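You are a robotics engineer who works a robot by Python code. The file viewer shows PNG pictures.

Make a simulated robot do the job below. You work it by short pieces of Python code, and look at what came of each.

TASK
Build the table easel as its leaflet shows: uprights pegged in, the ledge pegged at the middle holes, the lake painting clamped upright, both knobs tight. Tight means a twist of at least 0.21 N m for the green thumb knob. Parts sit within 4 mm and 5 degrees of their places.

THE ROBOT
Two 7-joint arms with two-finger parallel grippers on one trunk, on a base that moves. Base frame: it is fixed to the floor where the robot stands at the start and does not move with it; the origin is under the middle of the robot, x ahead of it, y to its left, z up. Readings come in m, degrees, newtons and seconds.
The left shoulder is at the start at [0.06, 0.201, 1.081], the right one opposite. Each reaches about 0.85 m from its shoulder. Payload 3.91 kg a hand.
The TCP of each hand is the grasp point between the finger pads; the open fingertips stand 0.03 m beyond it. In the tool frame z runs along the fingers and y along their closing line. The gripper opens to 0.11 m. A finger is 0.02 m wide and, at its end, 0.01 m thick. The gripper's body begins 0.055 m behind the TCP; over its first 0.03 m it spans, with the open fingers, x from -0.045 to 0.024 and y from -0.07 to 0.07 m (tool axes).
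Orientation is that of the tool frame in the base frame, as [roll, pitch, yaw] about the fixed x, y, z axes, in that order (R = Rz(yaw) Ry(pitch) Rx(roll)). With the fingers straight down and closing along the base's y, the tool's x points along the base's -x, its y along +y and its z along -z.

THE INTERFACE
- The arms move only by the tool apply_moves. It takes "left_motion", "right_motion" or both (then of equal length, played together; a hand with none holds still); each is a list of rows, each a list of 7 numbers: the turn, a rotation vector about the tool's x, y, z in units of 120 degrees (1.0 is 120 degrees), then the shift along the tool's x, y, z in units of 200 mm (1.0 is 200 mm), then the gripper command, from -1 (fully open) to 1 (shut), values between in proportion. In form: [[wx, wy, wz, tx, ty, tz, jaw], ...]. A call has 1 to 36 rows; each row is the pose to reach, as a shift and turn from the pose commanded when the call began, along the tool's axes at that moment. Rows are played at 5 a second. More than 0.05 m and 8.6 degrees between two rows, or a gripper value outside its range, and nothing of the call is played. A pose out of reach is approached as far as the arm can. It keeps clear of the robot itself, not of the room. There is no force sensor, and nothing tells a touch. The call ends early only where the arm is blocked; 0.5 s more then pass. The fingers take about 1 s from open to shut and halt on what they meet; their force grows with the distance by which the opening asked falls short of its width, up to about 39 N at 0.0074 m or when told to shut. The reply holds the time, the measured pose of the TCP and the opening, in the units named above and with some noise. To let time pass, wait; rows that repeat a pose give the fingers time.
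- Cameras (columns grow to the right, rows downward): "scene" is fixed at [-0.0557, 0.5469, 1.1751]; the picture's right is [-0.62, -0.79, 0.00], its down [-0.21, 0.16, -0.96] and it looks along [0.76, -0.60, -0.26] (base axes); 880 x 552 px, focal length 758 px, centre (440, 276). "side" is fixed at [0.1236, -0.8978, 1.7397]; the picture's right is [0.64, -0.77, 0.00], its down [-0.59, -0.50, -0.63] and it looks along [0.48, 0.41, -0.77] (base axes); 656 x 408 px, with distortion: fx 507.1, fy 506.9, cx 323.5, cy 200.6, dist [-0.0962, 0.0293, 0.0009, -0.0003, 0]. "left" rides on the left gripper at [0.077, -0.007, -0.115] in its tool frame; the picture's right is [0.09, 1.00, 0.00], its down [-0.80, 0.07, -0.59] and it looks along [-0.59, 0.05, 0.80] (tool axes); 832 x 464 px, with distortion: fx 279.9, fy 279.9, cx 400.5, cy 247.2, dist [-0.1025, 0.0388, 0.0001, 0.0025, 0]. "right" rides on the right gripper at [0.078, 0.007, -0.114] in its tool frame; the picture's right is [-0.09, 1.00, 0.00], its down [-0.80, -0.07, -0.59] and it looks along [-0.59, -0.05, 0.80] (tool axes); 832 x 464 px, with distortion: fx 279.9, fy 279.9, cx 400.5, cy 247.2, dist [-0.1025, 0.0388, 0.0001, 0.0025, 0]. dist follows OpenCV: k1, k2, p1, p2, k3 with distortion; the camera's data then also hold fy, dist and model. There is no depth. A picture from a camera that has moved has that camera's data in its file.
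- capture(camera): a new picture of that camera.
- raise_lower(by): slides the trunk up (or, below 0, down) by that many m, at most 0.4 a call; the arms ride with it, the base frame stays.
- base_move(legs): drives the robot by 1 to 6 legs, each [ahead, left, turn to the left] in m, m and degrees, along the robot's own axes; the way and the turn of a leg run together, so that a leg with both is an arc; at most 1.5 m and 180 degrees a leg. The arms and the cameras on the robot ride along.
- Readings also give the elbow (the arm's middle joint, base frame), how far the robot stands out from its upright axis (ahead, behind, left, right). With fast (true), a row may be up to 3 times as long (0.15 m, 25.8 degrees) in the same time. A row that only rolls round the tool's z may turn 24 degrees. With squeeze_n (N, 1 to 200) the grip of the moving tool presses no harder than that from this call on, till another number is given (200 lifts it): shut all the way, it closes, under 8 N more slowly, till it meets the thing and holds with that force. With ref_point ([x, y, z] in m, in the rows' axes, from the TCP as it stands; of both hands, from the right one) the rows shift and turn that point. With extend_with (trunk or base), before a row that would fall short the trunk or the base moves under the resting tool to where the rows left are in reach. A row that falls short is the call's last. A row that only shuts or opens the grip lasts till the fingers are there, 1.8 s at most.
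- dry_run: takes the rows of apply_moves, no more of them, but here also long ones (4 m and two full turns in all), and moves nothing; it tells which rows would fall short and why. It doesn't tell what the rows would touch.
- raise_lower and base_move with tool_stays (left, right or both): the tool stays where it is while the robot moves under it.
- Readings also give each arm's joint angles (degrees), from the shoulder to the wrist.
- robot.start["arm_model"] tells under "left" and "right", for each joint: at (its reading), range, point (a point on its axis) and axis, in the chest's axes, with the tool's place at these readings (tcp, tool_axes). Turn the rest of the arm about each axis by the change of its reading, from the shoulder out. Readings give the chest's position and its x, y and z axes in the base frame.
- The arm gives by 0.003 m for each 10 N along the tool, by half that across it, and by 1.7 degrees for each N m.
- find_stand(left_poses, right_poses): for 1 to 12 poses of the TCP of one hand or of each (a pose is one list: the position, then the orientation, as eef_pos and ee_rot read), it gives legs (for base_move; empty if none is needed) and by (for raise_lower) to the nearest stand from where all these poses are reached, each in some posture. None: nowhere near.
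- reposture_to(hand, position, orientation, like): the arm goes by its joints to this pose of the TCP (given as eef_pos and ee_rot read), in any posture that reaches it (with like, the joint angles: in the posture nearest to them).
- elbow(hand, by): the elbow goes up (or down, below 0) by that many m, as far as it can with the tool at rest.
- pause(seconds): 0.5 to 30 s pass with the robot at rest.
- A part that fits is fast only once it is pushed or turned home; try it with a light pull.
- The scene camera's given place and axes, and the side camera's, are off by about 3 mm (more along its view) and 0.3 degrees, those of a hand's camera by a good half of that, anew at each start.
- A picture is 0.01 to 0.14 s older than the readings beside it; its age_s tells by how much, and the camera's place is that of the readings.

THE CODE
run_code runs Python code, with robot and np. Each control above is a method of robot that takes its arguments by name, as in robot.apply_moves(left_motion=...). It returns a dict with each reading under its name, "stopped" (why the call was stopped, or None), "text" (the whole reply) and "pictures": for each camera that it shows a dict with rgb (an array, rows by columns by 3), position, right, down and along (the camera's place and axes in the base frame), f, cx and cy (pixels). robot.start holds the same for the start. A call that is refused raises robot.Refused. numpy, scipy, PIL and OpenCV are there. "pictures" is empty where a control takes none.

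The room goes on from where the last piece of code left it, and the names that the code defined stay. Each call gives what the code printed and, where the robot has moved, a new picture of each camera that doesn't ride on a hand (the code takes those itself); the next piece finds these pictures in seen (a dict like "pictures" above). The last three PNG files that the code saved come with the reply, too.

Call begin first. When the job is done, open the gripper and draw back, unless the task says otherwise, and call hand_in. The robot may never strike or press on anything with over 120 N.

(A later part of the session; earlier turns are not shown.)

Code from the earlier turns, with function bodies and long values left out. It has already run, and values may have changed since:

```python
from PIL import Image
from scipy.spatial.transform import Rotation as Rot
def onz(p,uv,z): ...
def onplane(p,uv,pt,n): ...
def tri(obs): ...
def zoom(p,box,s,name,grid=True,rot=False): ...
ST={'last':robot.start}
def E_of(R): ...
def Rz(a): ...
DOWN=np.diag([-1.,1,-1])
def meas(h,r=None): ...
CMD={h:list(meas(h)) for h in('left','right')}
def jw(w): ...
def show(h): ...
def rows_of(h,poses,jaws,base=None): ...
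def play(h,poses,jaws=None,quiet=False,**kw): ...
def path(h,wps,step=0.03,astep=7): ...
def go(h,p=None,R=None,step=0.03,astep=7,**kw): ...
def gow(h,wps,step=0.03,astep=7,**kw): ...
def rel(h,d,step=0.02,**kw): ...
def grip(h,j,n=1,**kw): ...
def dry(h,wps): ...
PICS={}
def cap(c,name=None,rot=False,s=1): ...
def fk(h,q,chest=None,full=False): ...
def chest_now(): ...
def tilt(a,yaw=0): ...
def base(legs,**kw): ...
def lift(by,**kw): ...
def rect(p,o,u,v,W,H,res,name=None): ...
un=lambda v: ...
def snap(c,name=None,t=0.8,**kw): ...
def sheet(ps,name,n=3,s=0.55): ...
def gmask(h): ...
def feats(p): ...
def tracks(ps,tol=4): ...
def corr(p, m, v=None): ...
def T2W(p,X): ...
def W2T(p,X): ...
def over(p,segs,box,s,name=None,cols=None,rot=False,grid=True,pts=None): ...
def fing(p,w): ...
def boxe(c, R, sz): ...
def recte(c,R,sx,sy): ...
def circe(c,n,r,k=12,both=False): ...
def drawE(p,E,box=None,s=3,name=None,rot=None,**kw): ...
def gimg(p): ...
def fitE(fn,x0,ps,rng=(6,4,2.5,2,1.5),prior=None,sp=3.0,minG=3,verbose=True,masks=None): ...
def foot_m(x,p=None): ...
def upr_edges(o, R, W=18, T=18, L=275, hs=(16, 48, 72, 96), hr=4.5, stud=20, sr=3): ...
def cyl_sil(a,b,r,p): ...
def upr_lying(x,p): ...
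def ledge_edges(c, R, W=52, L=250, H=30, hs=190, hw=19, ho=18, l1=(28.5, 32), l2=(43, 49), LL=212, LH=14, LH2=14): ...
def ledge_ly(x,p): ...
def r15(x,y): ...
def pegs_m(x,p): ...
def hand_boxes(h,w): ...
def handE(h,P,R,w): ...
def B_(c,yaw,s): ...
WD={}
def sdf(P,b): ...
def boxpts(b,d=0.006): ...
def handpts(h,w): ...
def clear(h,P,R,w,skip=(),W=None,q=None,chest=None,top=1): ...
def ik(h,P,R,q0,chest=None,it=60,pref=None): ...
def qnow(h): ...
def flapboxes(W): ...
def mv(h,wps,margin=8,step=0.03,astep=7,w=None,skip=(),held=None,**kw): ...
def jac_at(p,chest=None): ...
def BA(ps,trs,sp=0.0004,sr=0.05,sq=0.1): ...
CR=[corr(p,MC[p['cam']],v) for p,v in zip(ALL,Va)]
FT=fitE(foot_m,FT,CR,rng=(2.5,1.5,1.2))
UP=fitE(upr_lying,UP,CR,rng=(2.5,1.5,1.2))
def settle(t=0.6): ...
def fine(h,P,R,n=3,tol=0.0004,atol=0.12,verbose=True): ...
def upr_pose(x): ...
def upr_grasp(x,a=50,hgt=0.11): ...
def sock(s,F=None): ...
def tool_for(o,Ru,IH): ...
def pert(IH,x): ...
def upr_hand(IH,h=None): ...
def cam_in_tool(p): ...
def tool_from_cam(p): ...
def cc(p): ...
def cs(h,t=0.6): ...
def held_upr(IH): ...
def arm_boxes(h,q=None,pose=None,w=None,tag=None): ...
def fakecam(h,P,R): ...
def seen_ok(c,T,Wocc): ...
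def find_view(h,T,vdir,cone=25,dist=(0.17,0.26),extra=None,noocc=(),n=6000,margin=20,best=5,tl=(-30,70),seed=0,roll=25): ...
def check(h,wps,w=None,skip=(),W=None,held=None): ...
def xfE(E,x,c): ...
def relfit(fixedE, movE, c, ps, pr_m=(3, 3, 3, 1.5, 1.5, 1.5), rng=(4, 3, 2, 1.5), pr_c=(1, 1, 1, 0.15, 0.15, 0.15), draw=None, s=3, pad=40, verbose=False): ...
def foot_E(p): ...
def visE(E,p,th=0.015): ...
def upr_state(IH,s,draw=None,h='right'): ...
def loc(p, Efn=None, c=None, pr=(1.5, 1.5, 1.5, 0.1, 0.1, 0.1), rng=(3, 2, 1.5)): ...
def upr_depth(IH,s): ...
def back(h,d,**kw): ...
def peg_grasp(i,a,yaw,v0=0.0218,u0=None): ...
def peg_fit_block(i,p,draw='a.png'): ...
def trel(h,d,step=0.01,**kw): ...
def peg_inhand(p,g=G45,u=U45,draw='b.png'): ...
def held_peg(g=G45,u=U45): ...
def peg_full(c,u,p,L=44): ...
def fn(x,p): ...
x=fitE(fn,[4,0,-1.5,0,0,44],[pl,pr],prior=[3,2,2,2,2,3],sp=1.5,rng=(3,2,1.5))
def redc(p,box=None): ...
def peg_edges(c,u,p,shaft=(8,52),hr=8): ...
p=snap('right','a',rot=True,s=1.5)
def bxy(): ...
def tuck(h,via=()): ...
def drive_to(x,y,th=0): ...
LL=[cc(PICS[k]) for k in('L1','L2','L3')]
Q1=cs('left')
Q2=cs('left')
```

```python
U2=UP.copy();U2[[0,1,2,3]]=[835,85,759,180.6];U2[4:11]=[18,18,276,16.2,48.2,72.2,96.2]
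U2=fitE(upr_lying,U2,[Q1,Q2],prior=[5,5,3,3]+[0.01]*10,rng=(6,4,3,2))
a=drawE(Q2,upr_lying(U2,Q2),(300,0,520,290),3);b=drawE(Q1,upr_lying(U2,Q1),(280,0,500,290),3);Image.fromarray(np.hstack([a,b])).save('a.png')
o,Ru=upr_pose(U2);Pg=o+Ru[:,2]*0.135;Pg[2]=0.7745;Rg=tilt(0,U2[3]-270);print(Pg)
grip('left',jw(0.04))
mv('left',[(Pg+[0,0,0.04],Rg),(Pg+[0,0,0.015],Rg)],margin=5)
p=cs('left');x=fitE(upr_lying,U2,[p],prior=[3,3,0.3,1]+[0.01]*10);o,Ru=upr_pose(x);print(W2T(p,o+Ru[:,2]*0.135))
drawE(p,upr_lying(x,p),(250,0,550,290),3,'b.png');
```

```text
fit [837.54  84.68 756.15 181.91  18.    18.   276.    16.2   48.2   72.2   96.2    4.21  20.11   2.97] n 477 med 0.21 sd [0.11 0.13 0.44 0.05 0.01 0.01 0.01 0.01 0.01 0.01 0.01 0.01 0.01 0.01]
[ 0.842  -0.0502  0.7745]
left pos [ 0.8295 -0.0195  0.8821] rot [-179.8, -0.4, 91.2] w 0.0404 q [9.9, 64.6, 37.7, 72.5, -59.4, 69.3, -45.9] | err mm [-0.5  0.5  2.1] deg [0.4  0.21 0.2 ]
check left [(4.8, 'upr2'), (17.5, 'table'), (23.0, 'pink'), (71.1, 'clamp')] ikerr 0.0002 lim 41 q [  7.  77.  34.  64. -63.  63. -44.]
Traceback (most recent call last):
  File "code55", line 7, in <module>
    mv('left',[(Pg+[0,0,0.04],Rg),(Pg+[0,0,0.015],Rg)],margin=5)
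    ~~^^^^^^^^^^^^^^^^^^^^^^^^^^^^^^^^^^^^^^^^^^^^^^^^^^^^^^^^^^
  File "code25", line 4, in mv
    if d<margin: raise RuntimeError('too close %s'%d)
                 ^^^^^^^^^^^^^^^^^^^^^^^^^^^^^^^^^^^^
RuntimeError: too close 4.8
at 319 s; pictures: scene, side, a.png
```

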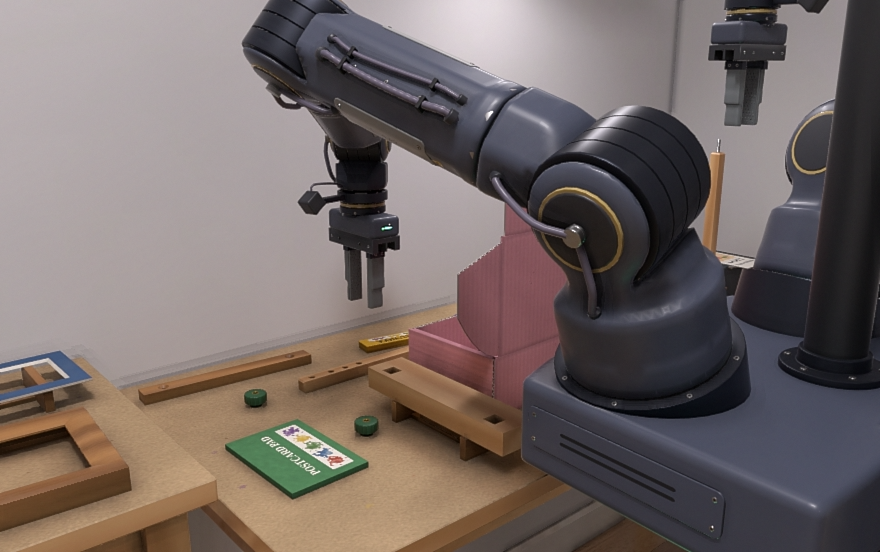

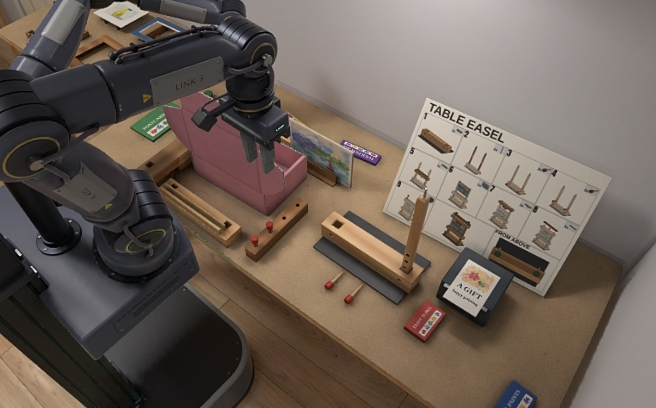

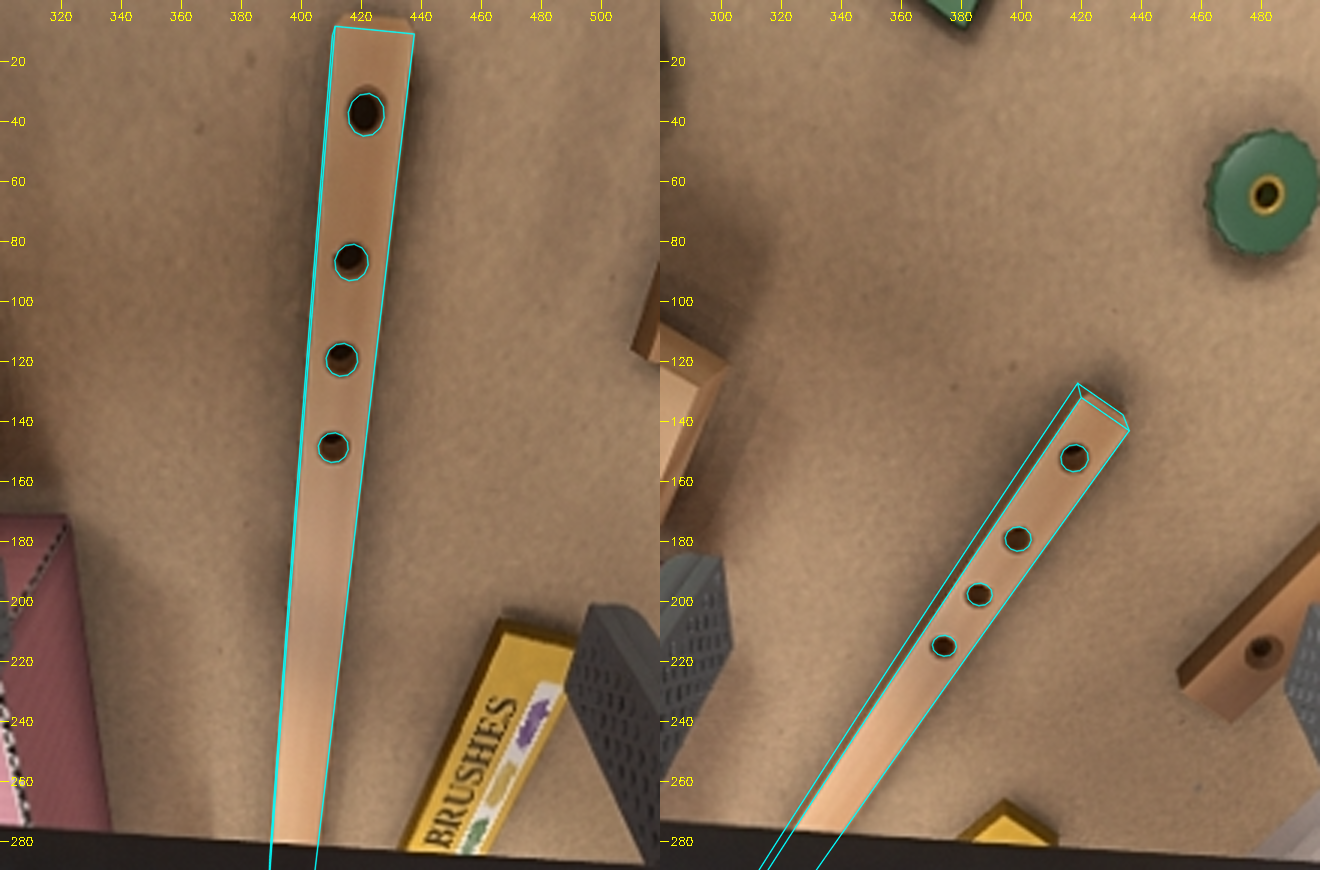

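```python
print(onz(Q2,[(322,172),(333,277)],0.741))
WD['upr2']=(o+Ru[:,2]*0.149,Ru,np.array([0.018,0.018,0.298]))
mv('left',[(Pg+[0,0,0.04],Rg),(Pg+[0,0,0.012],Rg)],margin=5)
p=cs('left');x=fitE(upr_lying,U2,[p],prior=[3,3,2,1]+[0.01]*10);o,Ru=upr_pose(x);g=W2T(p,o+Ru[:,2]*0.135)[0];print(g)
trel('left',(0,g[1],0.012),0.004);settle();show('left')
grip('left',1,squeeze_n=35);settle();show('left')
pb=cs('left');P,R=pb['tcp'];x=fitE(upr_lying,x,[pb],prior=[3,3,2,1]+[0.01]*10);o,Ru=upr_pose(x);IH2=(R.T@(o-P),R.T@Ru);print(IH2,P);ZG=meas('left')[0][2]
WD.pop('upr2')
mv('left',[(CMD['left'][0]+[0,0.003,0.008],None),(CMD['left'][0]+[0,0.04,0.03],None)],held=held_upr(IH2),margin=-5,step=0.008)
p=snap('left','a',rot=True,s=1.3)
```

```text
[[ 0.7604 -0.0464  0.741 ]
 [ 0.7667 -0.182   0.741 ]]
check left [(11.2, 'upr2'), (14.5, 'table'), (20.8, 'pink'), (71.1, 'clamp')] ikerr 0.0 lim 40 q [  7.  78.  34.  64. -64.  63. -44.]
left pos [ 0.8421 -0.0451  0.7854] rot [179.9, -0.2, 92.0] w 0.0404 q [7.8, 77.8, 33.8, 64.7, -64.4, 62.5, -44.0] | err mm [ 0.1  5.1 -1.1] deg [ 0.2  -0.09  0.09]
fit [837.28  85.26 758.57 181.92  18.    18.   276.    16.2   48.2   72.2   96.2    4.21  20.11   2.97] n 115 med 0.24 sd [0.15 0.19 0.74 0.09 0.01 0.01 0.01 0.01 0.01 0.01 0.01 0.01 0.01 0.01]
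[-0.0041 -0.0007  0.0364]
left pos [ 0.842  -0.0491  0.7747] rot [179.9, -0.2, 92.1] w 0.0404 q [7.6, 79.1, 33.2, 63.8, -64.7, 61.7, -43.9] | err mm [0.6 1.2 0.2] deg [ 0.2  -0.09  0.19]
left pos [ 0.8418 -0.0493  0.7749] rot [179.9, -0.2, 92.0] w 0.0404 q [7.6, 79.1, 33.2, 63.9, -64.7, 61.7, -43.9] | err mm [0.4 1.  0.4] deg [ 0.2  -0.09  0.09]
left pos [ 0.8421 -0.0482  0.7757] rot [180.0, -0.2, 92.0] w 0.0171 q [7.6, 79.1, 33.2, 63.8, -64.5, 61.8, -44.0] | err mm [0.7 2.1 1.2] deg [0.2  0.01 0.09]
left pos [ 0.8421 -0.0482  0.7757] rot [180.0, -0.2, 92.0] w 0.0171 q [7.6, 79.1, 33.2, 63.8, -64.5, 61.8, -44.0] | err mm [0.7 2.1 1.2] deg [0.2  0.01 0.09]
fit [838.38  85.79 759.16 181.82  18.    18.   276.    16.2   48.2   72.2   96.2    4.21  20.11   2.97] n 115 med 0.24 sd [0.15 0.11 0.54 0.09 0.01 0.01 0.01 0.01 0.01 0.01 0.01 0.01 0.01 0.01]
(array([0.1335, 0.0007, 0.0254]), array([[ 0.004 ,  0.0007, -1.    ],
       [-0.0015, -1.    , -0.0007],
       [-1.    ,  0.0015, -0.004 ]])) [ 0.842  -0.0478  0.775 ]
check left [(6.1, 'held/table'), (10.5, 'table'), (14.2, 'held/paint'), (17.9, 'pink')] ikerr 0.0 lim 40 q [ 12.  74.  34.  68. -63.  63. -47.]
left pos [ 0.841  -0.0099  0.806 ] rot [180.0, -0.2, 92.0] w 0.0171 q [11.8, 73.2, 35.1, 67.8, -63.7, 63.9, -46.8] | err mm [-0.4  0.4  1.5] deg [0.2  0.01 0.09]
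at 328 s; pictures: scene, side, a.png
```

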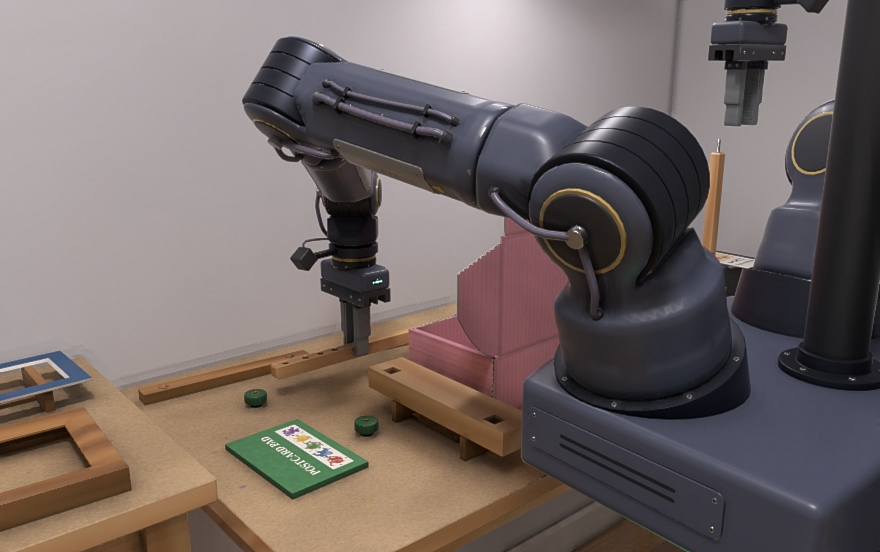

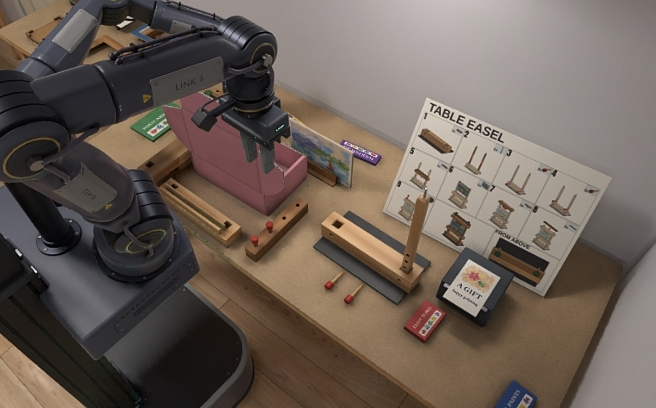

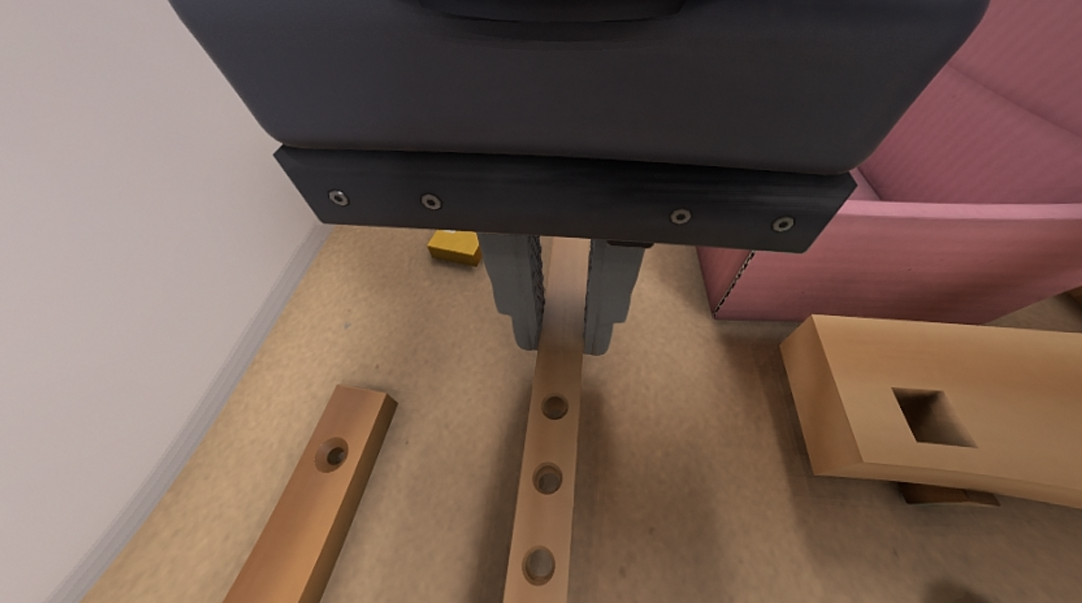

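```python
hu=held_upr(IH2)
mv('left',[((0.83,0.06,0.92),None),((0.76,0.15,1.12),None),((0.70,0.16,1.13),tilt(0,0)),((0.62,0.16,1.14),tilt(0,92)),((0.56,0.16,1.14),None)],held=hu,margin=15,astep=6)
drive_to(0.10,-0.12);drive_to(0.10,-0.475)
```

```text
check left [(26.4, 'held/paint'), (39.7, 'held/table'), (44.0, 'table'), (48.3, 'pink')] ikerr 0.0002 lim 24 q [ 29. -12.  27. 111. -15.  79.  93.]
left pos [0.5595 0.1589 1.1409] rot [179.7, 0.0, -88.1] w 0.0171 q [29.4, -11.6, 27.4, 110.4, -15.0, 79.6, 92.3] | err mm [-0.5 -1.1  0.9] deg [-0.01  0.3  -0.1 ]
None [0.1063, -0.1231, -0.0] [0.366, 0.287, 0.342, 0.364] [0.1048, -0.1227, 1.0802]
None [0.094, -0.4844, -0.5] [0.364, 0.287, 0.342, 0.364] [0.0951, -0.479, 1.0805]
at 342 s; pictures: scene, side
```

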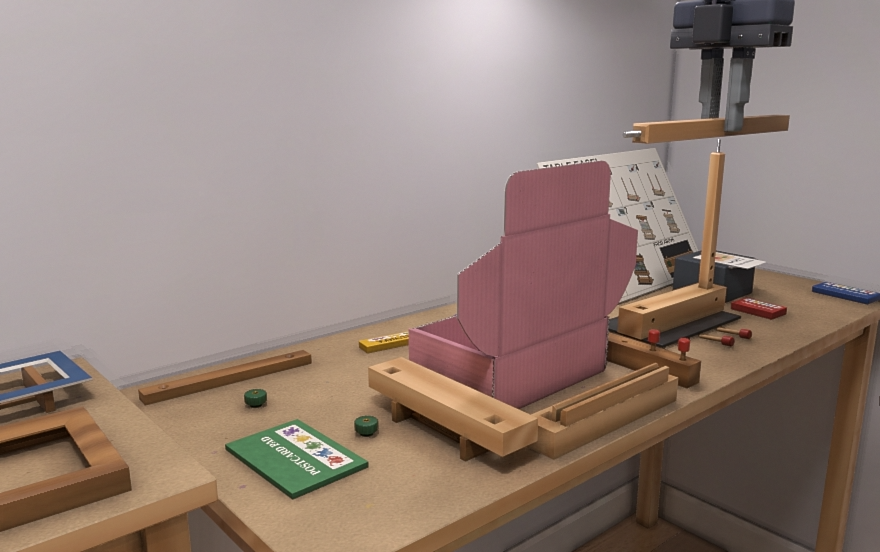

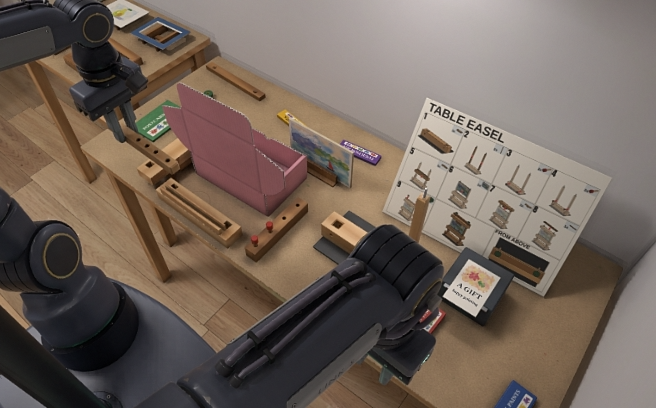

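```python
mv('left',[((0.47,-0.45,1.0),None),((0.513,-0.575,0.88),None),((0.513,-0.575,0.795),None)],held=hu,margin=12)
p=cs('left');q=loc(p,rng=(5,3,2,1.5),pr=(4,4,4,.3,.3,.3));print(np.round(q['dx'],2),q['tcp'][0])
drawE(p,foot_m(FT),(0,0,832,464),1.5,'a.png')
x=fitE(upr_hand(IH2),np.zeros(6),[p],prior=[3,3,3,1,2,1])
```

```text
check left [(18.3, 'held/table'), (22.9, 'table'), (29.7, 'lp3'), (31.2, 'lp2')] ikerr 0.0 lim 3 q [-18.  74.  24.  87. -59.  50. 169.]
left pos [ 0.5115 -0.5741  0.7964] rot [179.7, 0.1, -88.8] w 0.0171 q [-25.7, 70.7, 12.2, 88.4, -45.2, 42.4, 162.4] | err mm [-1.5  0.9  1.4] deg [ 0.   0.  -0.2]
[ 0.41 -1.4   0.73  0.05  0.05  0.03] [ 0.5122 -0.573   0.7957]
fit [-0.82  0.19  1.2  -0.05  0.46  0.01] n 114 med 0.25 sd [0.16 0.22 1.47 0.99 0.93 0.1 ]
at 348 s; pictures: scene, side, a.png
```

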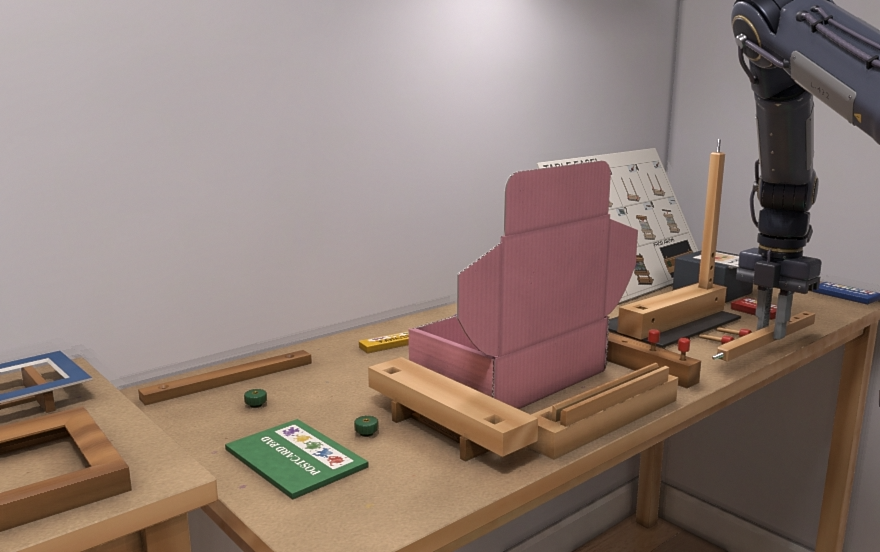

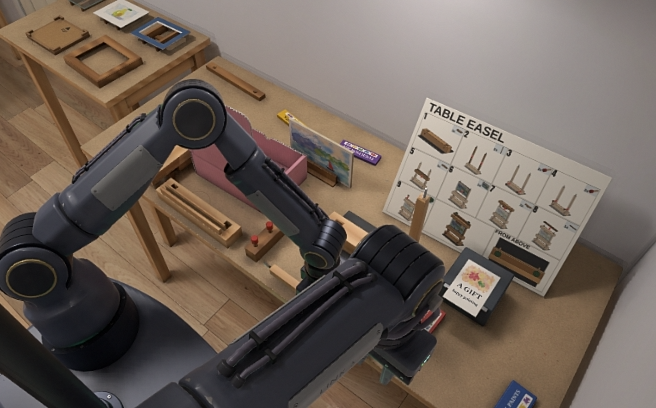

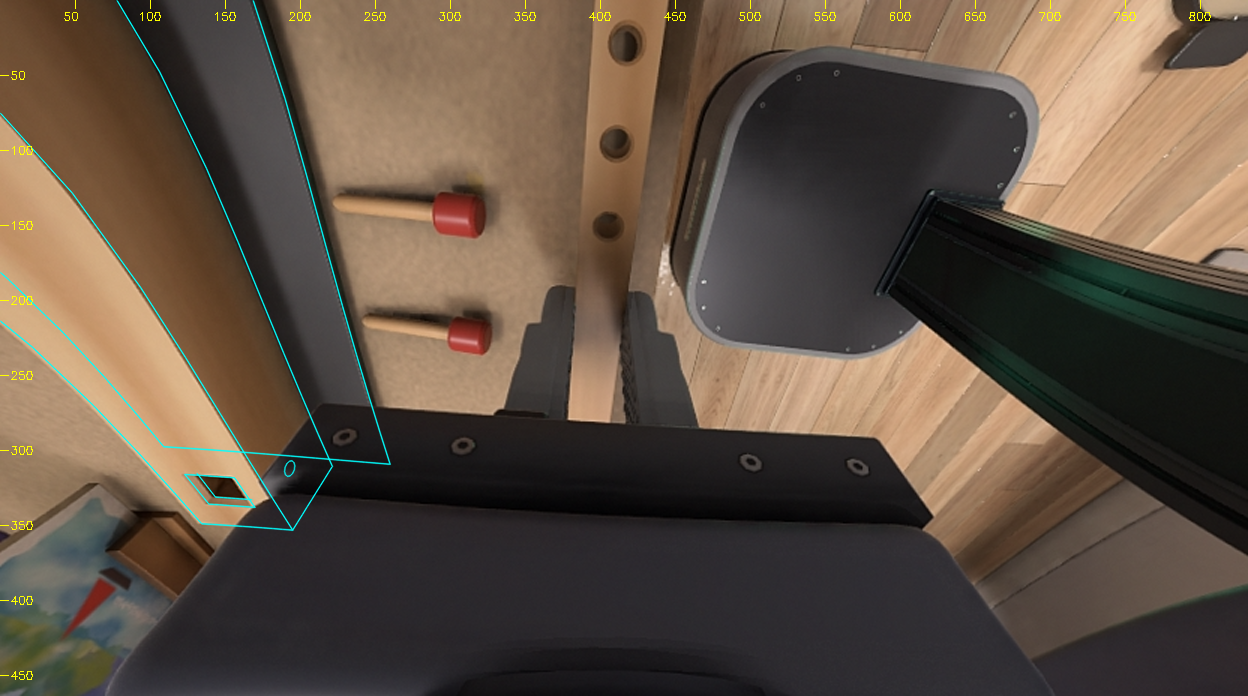

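```python
rel('left',(0.001,0,-0.0205),0.004);settle();show('left')
grip('left',jw(0.035));settle();rel('left',(0,0,0.05),0.01)
p=loc(cs('left'));P,R=p['tcp']
U2=UP.copy();U2[4:11]=[18,18,276,16.2,48.2,72.2,96.2];U2[:4]=[516,-708,759,1.3]
U2=fitE(upr_lying,U2,[p],prior=[5,5,0.5,3]+[0.01]*10,rng=(8,5,3,2));drawE(p,upr_lying(U2,p),(250,0,550,290),3,'a.png')
o,Ru=upr_pose(U2);WD['upr2']=(o+Ru[:,2]*0.149,Ru,np.array([0.018,0.018,0.298]))
mv('left',[((0.48,-0.45,0.98),tilt(0,45)),((0.42,-0.25,1.05),tilt(0,0)),((0.40,-0.15,1.05),tilt(0,-20))],margin=15)
Pg,Rg=upr_grasp(U2);Pg=Pg+[0,0,0.0005];print(Pg)
grip('right',jw(0.032))
mv('right',[((0.47,-0.68,0.97),tilt(-10,45)),(Pg+[0,0,0.04],Rg)])
p=cs('right');x=fitE(upr_lying,U2,[p],prior=[3,3,0.5,1]+[0.01]*10)
drawE(p,upr_lying(x,p),(200,0,600,300),3,'b.png');
```

```text
left pos [ 0.5116 -0.5738  0.7762] rot [179.8, -0.1, -88.7] w 0.0171 q [-29.2, 73.0, 5.9, 87.2, -38.9, 37.6, 158.3] | err mm [-2.4  1.2  1.7] deg [-0.2 -0.1 -0.1]
left pos [ 0.5116 -0.5738  0.7763] rot [179.8, 0.0, -88.7] w 0.0171 q [-29.1, 73.0, 6.0, 87.2, -38.9, 37.6, 158.3] | err mm [-2.4  1.2  1.8] deg [-0.1 -0.1 -0.1]
left pos [ 0.5128 -0.5753  0.7747] rot [179.7, 0.0, -88.7] w 0.035 q [-29.1, 73.1, 6.0, 87.1, -38.9, 37.7, 158.3] | err mm [-1.2 -0.3  0.2] deg [-0.1 -0.  -0.1]
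left pos [ 0.5136 -0.5744  0.8255] rot [179.8, 0.0, -88.7] w 0.035 q [-30.0, 66.4, 7.7, 89.1, -36.0, 42.5, 156.5] | err mm [-0.4  0.6  1. ] deg [-0.1 -0.1 -0.1]
fit [ 515.62 -706.47  758.83    1.37   18.     18.    276.     16.2    48.2    72.2    96.2     4.21   20.11    2.97] n 142 med 0.18 sd [0.15 0.16 0.45 0.07 0.01 0.01 0.01 0.01 0.01 0.01 0.01 0.01 0.01 0.01]
check left [(47.2, 'upr2'), (52.5, 'lp2'), (55.0, 'lp3'), (107.9, 'table')] ikerr 0.0001 lim 19 q [ 32.  -6.  16. 120. -20.  62. -27.]
left pos [ 0.3985 -0.1503  1.051 ] rot [180.0, -0.1, 160.1] w 0.035 q [27.0, -6.4, 10.9, 120.0, -20.5, 62.2, -26.5] | err mm [-1.5 -0.3  1. ] deg [0.03 0.09 0.1 ]
[ 0.5127 -0.5849  0.7727]
right pos [ 0.3536 -0.7921  1.1318] rot [-179.9, -0.2, 178.6] w 0.0344 q [15.8, -18.7, 8.9, 116.5, -17.4, 79.9, -3.9] | err mm [-0.1 -0.1  0.6] deg [0. 0. 0.]
check right [(25.8, 'upr2'), (32.4, 'lp3'), (41.3, 'table'), (110.9, 'uR')] ikerr 0.0 lim 33 q [-19.  71.  10.  95. -66.  74. -12.]
right pos [ 0.5104 -0.5835  0.8121] rot [179.9, -39.9, -88.3] w 0.0315 q [-19.7, 70.1, 9.8, 95.6, -65.5, 74.1, -11.5] | err mm [-2.3  1.4 -0.6] deg [0.1  0.08 0.27]
fit [ 514.22 -704.78  758.56    1.3    18.     18.    276.     16.2    48.2    72.2    96.2     4.21   20.11    2.97] n 138 med 0.19 sd [0.15 0.27 0.42 0.11 0.01 0.01 0.01 0.01 0.01 0.01 0.01 0.01 0.01 0.01]
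at 364 s; pictures: scene, side, a.png, b.png
```

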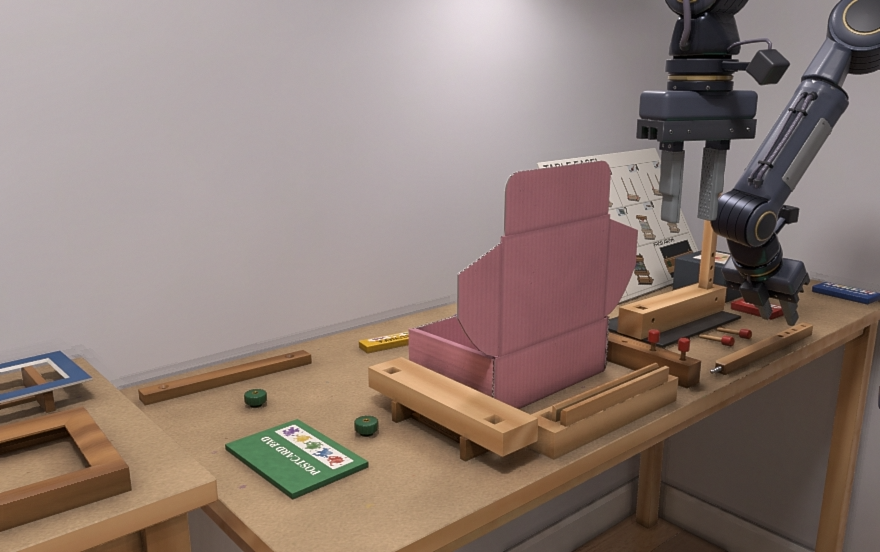

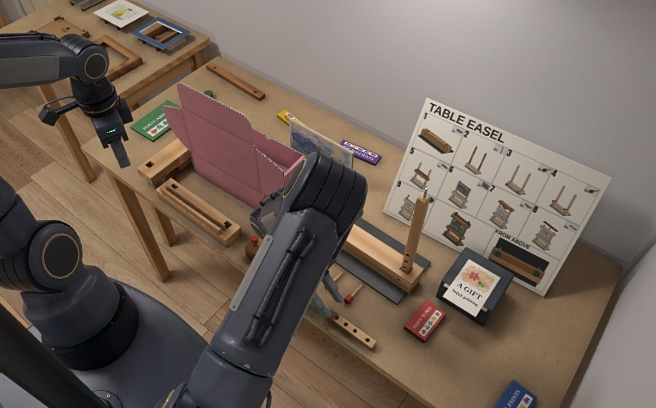

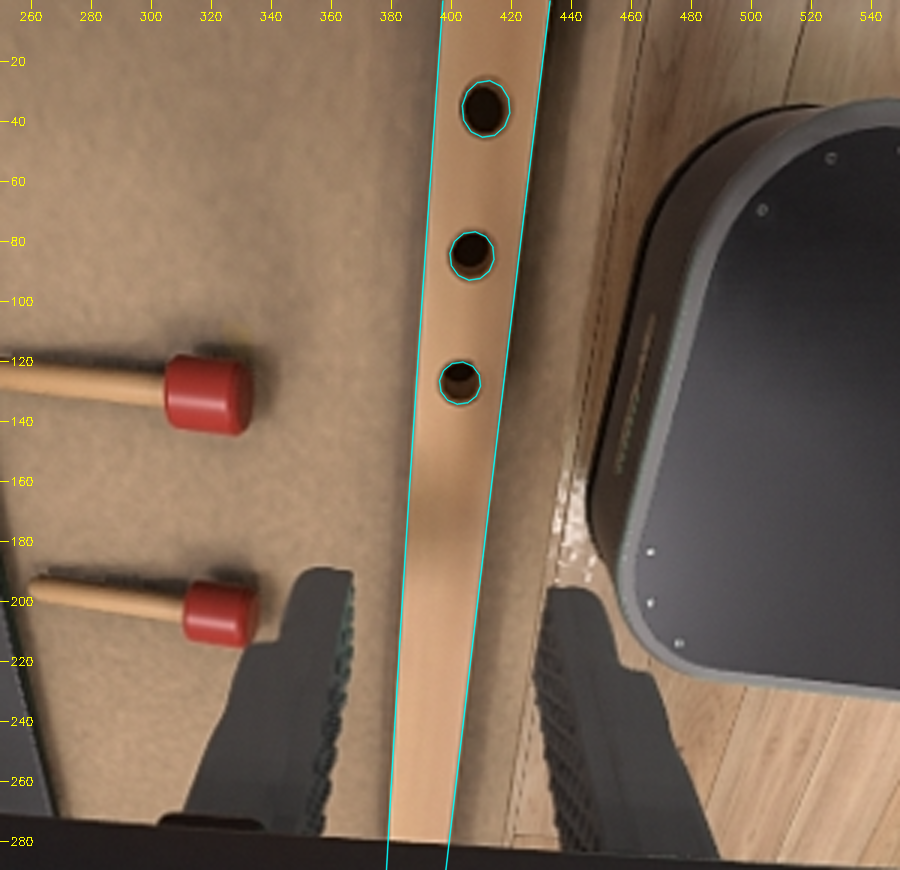

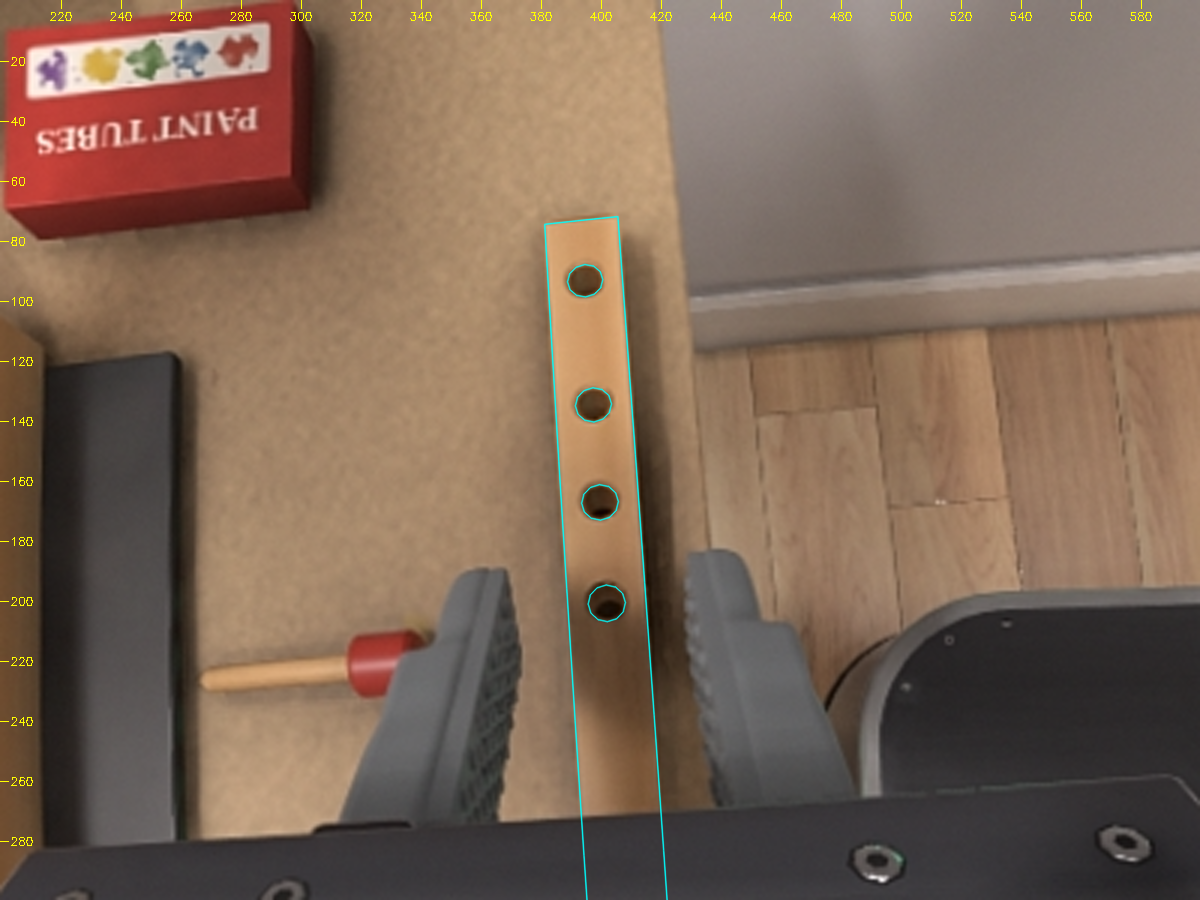

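```python
o,Ru=upr_pose(x);g=W2T(p,o+Ru[:,2]*0.12)[0];print(g,p['tcp'][0])
rel('right',CMD['right'][1][:,1]*g[1]+[0,0,0.7735-p['tcp'][0][2]],0.007);settle();show('right')
grip('right',1,squeeze_n=200);settle()
pb=cs('right');P,R=pb['tcp'];o,Ru=upr_pose(fitE(upr_lying,x,[pb],prior=[3,3,0.3,1]+[0.01]*10));IH1=(R.T@(o-P),R.T@Ru);print(IH1,P)
WD.pop('upr2')
rel('right',(0,0,0.04),0.008)
fitE(upr_hand(IH1),np.zeros(6),[cs('right')],prior=[3,3,3,1,2,1])
so,sR=sock(1);P,R=tool_for(so+[0,0,0.025],sR,IH1)
w=[((0.51,-0.59,0.90),None),((0.53,-0.58,0.96),tilt(0,60)),((0.58,-0.52,0.97),tilt(30,25)),(P+[0,0,0.01],R),(P,R)]
mv('right',w,held=held_upr(IH1),astep=6,step=0.02)
ex={'u':B_((so[0],so[1],0.95),0,(0.018,0.018,0.32))}
T=[so,so+[0,0,0.04],so+[0,0,0.075],so+[-0.02,0.02,0],so+[0.02,0.02,0]]
VW=find_view('left',T,(0.,-1,-0.55),extra=ex,noocc=('u','foot'),n=30000,cone=50,dist=(0.15,0.3),margin=15)
```

```text
[-0.0391  0.0003  0.0506] [ 0.5118 -0.5824  0.8134]
right pos [ 0.5136 -0.5841  0.7745] rot [-180.0, -39.8, -88.6] w 0.0315 q [-19.2, 75.8, 7.9, 92.7, -67.5, 71.1, -9.6] | err mm [1.2 0.8 1.7] deg [0.2  0.   0.03]
right pos [ 0.5134 -0.5842  0.7744] rot [-180.0, -39.8, -88.5] w 0.0315 q [-19.2, 75.8, 7.9, 92.8, -67.5, 71.1, -9.6] | err mm [1.  0.7 1.6] deg [0.2  0.01 0.13]
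right pos [ 0.5128 -0.5846  0.7731] rot [179.9, -39.8, -88.5] w 0.0174 q [-19.2, 75.9, 7.9, 92.6, -67.5, 71.1, -9.7] | err mm [0.4 0.3 0.3] deg [0.2  0.08 0.07]
fit [ 515.66 -705.36  758.33    1.44   18.     18.    276.     16.2    48.2    72.2    96.2     4.21   20.11    2.97] n 135 med 0.22 sd [0.13 0.24 0.27 0.1  0.01 0.01 0.01 0.01 0.01 0.01 0.01 0.01 0.01 0.01]
(array([0.0781, 0.0004, 0.0961]), array([[ 0.6408,  0.0003, -0.7677],
       [ 0.0003, -1.    , -0.    ],
       [-0.7677, -0.0002, -0.6408]])) [ 0.513  -0.5839  0.773 ]
right pos [ 0.5131 -0.5836  0.8142] rot [179.9, -39.8, -88.5] w 0.0174 q [-19.5, 70.3, 10.0, 95.4, -65.7, 74.2, -11.5] | err mm [0.7 1.3 1.4] deg [0.2  0.08 0.07]
fit [-0.02 -0.1   1.41 -0.04  0.33 -0.04] n 137 med 0.19 sd [0.18 0.19 0.77 0.72 0.49 0.6 ]
check right [(24.0, 'held/foot'), (35.6, 'held/pegblock'), (40.1, 'held/peg0'), (43.3, 'flap4')] ikerr 0.0001 lim 34 q [-71.  76. -61. 102. -48. -11.  97.]
right pos [ 0.6616 -0.4709  0.9385] rot [179.9, 50.4, -179.2] w 0.0174 q [-41.4, 54.6, -15.9, 102.7, -116.3, 28.5, 136.0] | err mm [-0.5  2.5 -0.5] deg [ 0.07 -0.25  0.16]
106 [ 0.7947 -0.3814  0.912 ] [160.  21. 128.] [  1.  62.  18.  65. -59.  39.  -6.] (16.1, 'paint') 0.221 [-0.03 -0.65 -0.76]
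107 [ 0.8158 -0.4403  0.8692] [164.   7. 100.] [ -4.  80.  27.  38. -54.  58. -49.] (18.8, 'u/arm') 0.202 [-0.38 -0.53 -0.76]
110 [ 0.7468 -0.3557  0.8891] [175.  -0. 150.] [ -1.  69.  19.  50. -45.  71.  -3.] (25.3, 'paint') 0.232 [ 0.06 -0.58 -0.81]
111 [ 0.7155 -0.4166  0.9178] [-174.   27.   96.] [ 10.  66.  31.  57. -23.  65. -68.] (16.1, 'rightH3') 0.241 [-0.09 -0.7  -0.71]
114 [ 0.7909 -0.4173  0.9419] [176.  28. 113.] [  6.  67.  31.  51. -32.  54. -48.] (29.5, 'paint') 0.25 [-0.18 -0.61 -0.77]
at 376 s; pictures: scene, side
```

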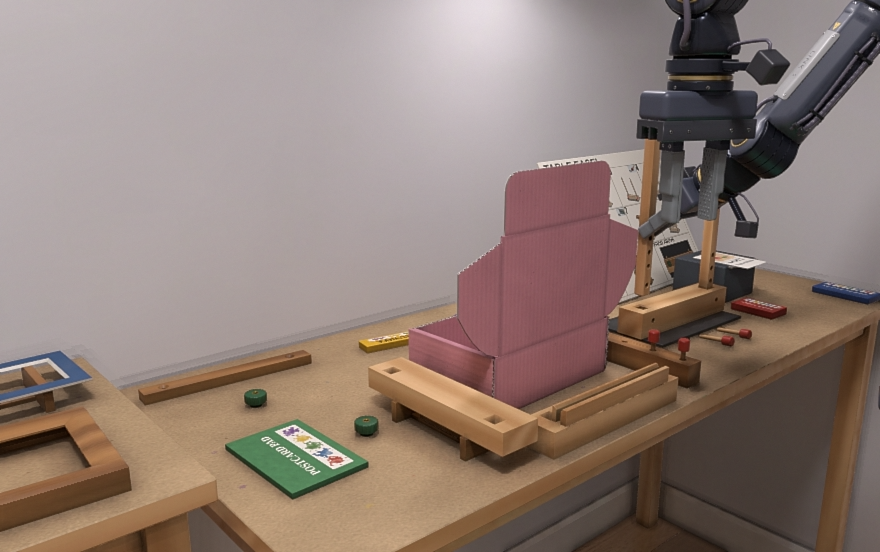

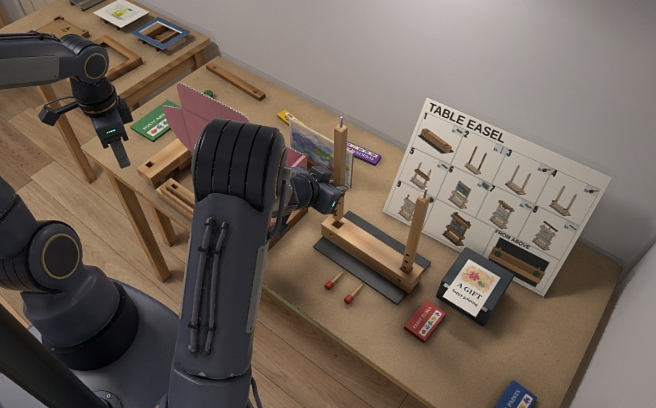

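```python
def foot_E(p): return foot_m(FT)
def upr_own(IH,s,draw='a.png'):
    p=loc(cs('right'),c=sock(s)[0]);P,R=p['tcp'];so,sR=sock(s);o=P+R@IH[0];Ru=R@IH[1]
    e=o-so;rv=Rot.from_matrix(Ru@sR.T).as_rotvec()
    print(np.round(e*1e3,2),np.round(np.degrees(rv),2),'tcp-cmd',np.round((P-CMD['right'][0])*1e3,1),'dx',np.round(p['dx'],1))
    if draw: drawE(p,foot_m(FT)+upr_edges(o,Ru,18,18,276,(16.2,48.2,72.2,96.2),4.2),(250,0,550,220),4,draw)
    return o,rv
def nudge(h,c,d,rv=None,step=0.003,**kw):
    # shift point c (world) by d and turn about it by rv
    Q=Rot.from_rotvec(np.zeros(3) if rv is None else rv).as_matrix();P,R=CMD[h]
    return go(h,c+np.array(d)+Q@(P-c),Q@R,step,1.0,quiet=True,**kw)
o,rv=upr_own(IH1,1)
nudge('right',o,so+[0,0,0.012]-o,-rv);o,rv=upr_own(IH1,1)
nudge('right',o,so+[0,0,0.003]-o,-rv*0.7);o,rv=upr_own(IH1,1)
```

```text
[-0.34  1.9  24.91] [ 0.01 -0.21  0.16] tcp-cmd [-0.8  1.8 -0.2] dx [-1.  -0.5 -0.4 -0.  -0.   0. ]
[-0.19 -0.   12.94] [ 0.03 -0.42 -0.05] tcp-cmd [-1.8  1.8  0.6] dx [-0.1 -1.8 -1.5 -0.1  0.2  0.1]
[1.63 1.61 2.17] [0.22 0.31 0.1 ] tcp-cmd [ 0.7  2.9 -0.1] dx [-1.5 -0.5 -0.3 -0.1 -0.   0. ]
at 380 s; pictures: scene, side, a.png
```

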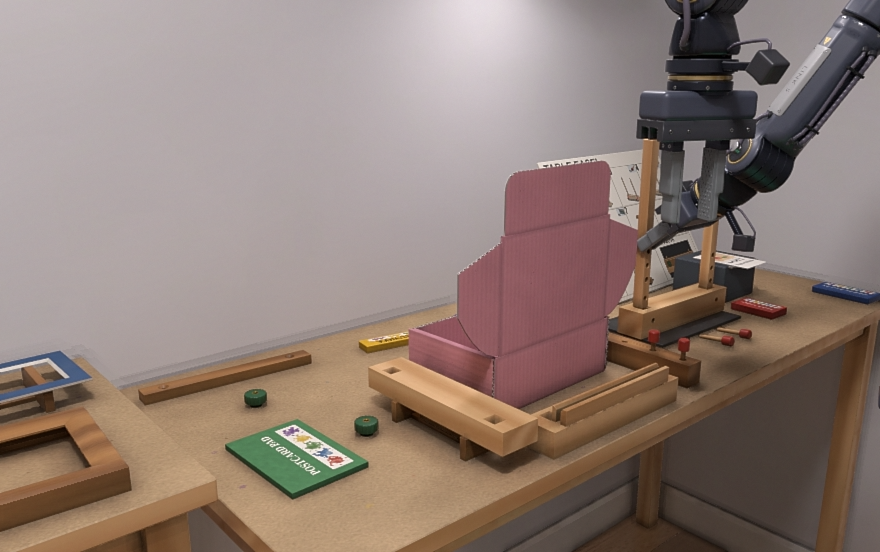

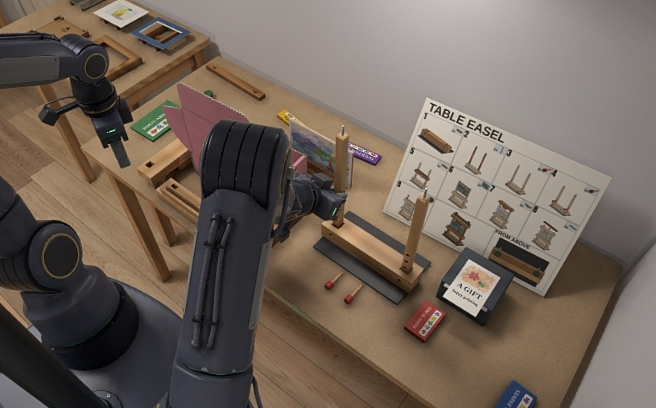

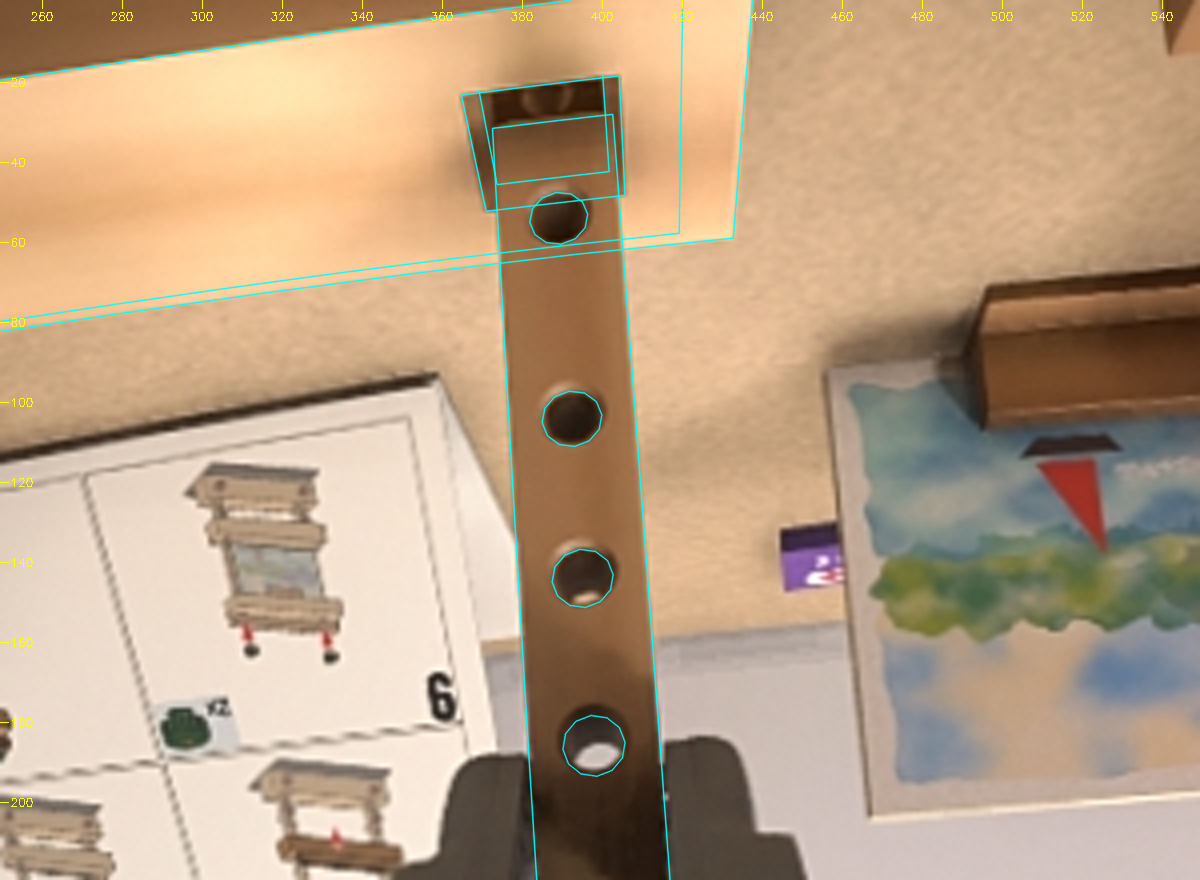

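```python
nudge('right',o,(-0.0013,-0.0013,-0.002),-rv*0.5);o,rv=upr_own(IH1,1)
if np.abs((o-so)[:2]).max()<0.0016:
    for d in(0.008,0.012,0.010,0.004,0.003):
        rel('right',(0,0,-d),0.002,quiet=True);o,rv=upr_own(IH1,1)
        if (meas('right')[0]-CMD['right'][0])[2]>0.0035: break
```

```text
[-3.28  0.58 -0.06] [0.19 0.47 0.  ] tcp-cmd [-2.2  3.  -0.2] dx [ 1.1 -0.5 -0.2 -0.  -0.2  0. ]
at 381 s; pictures: scene, side, a.png
```

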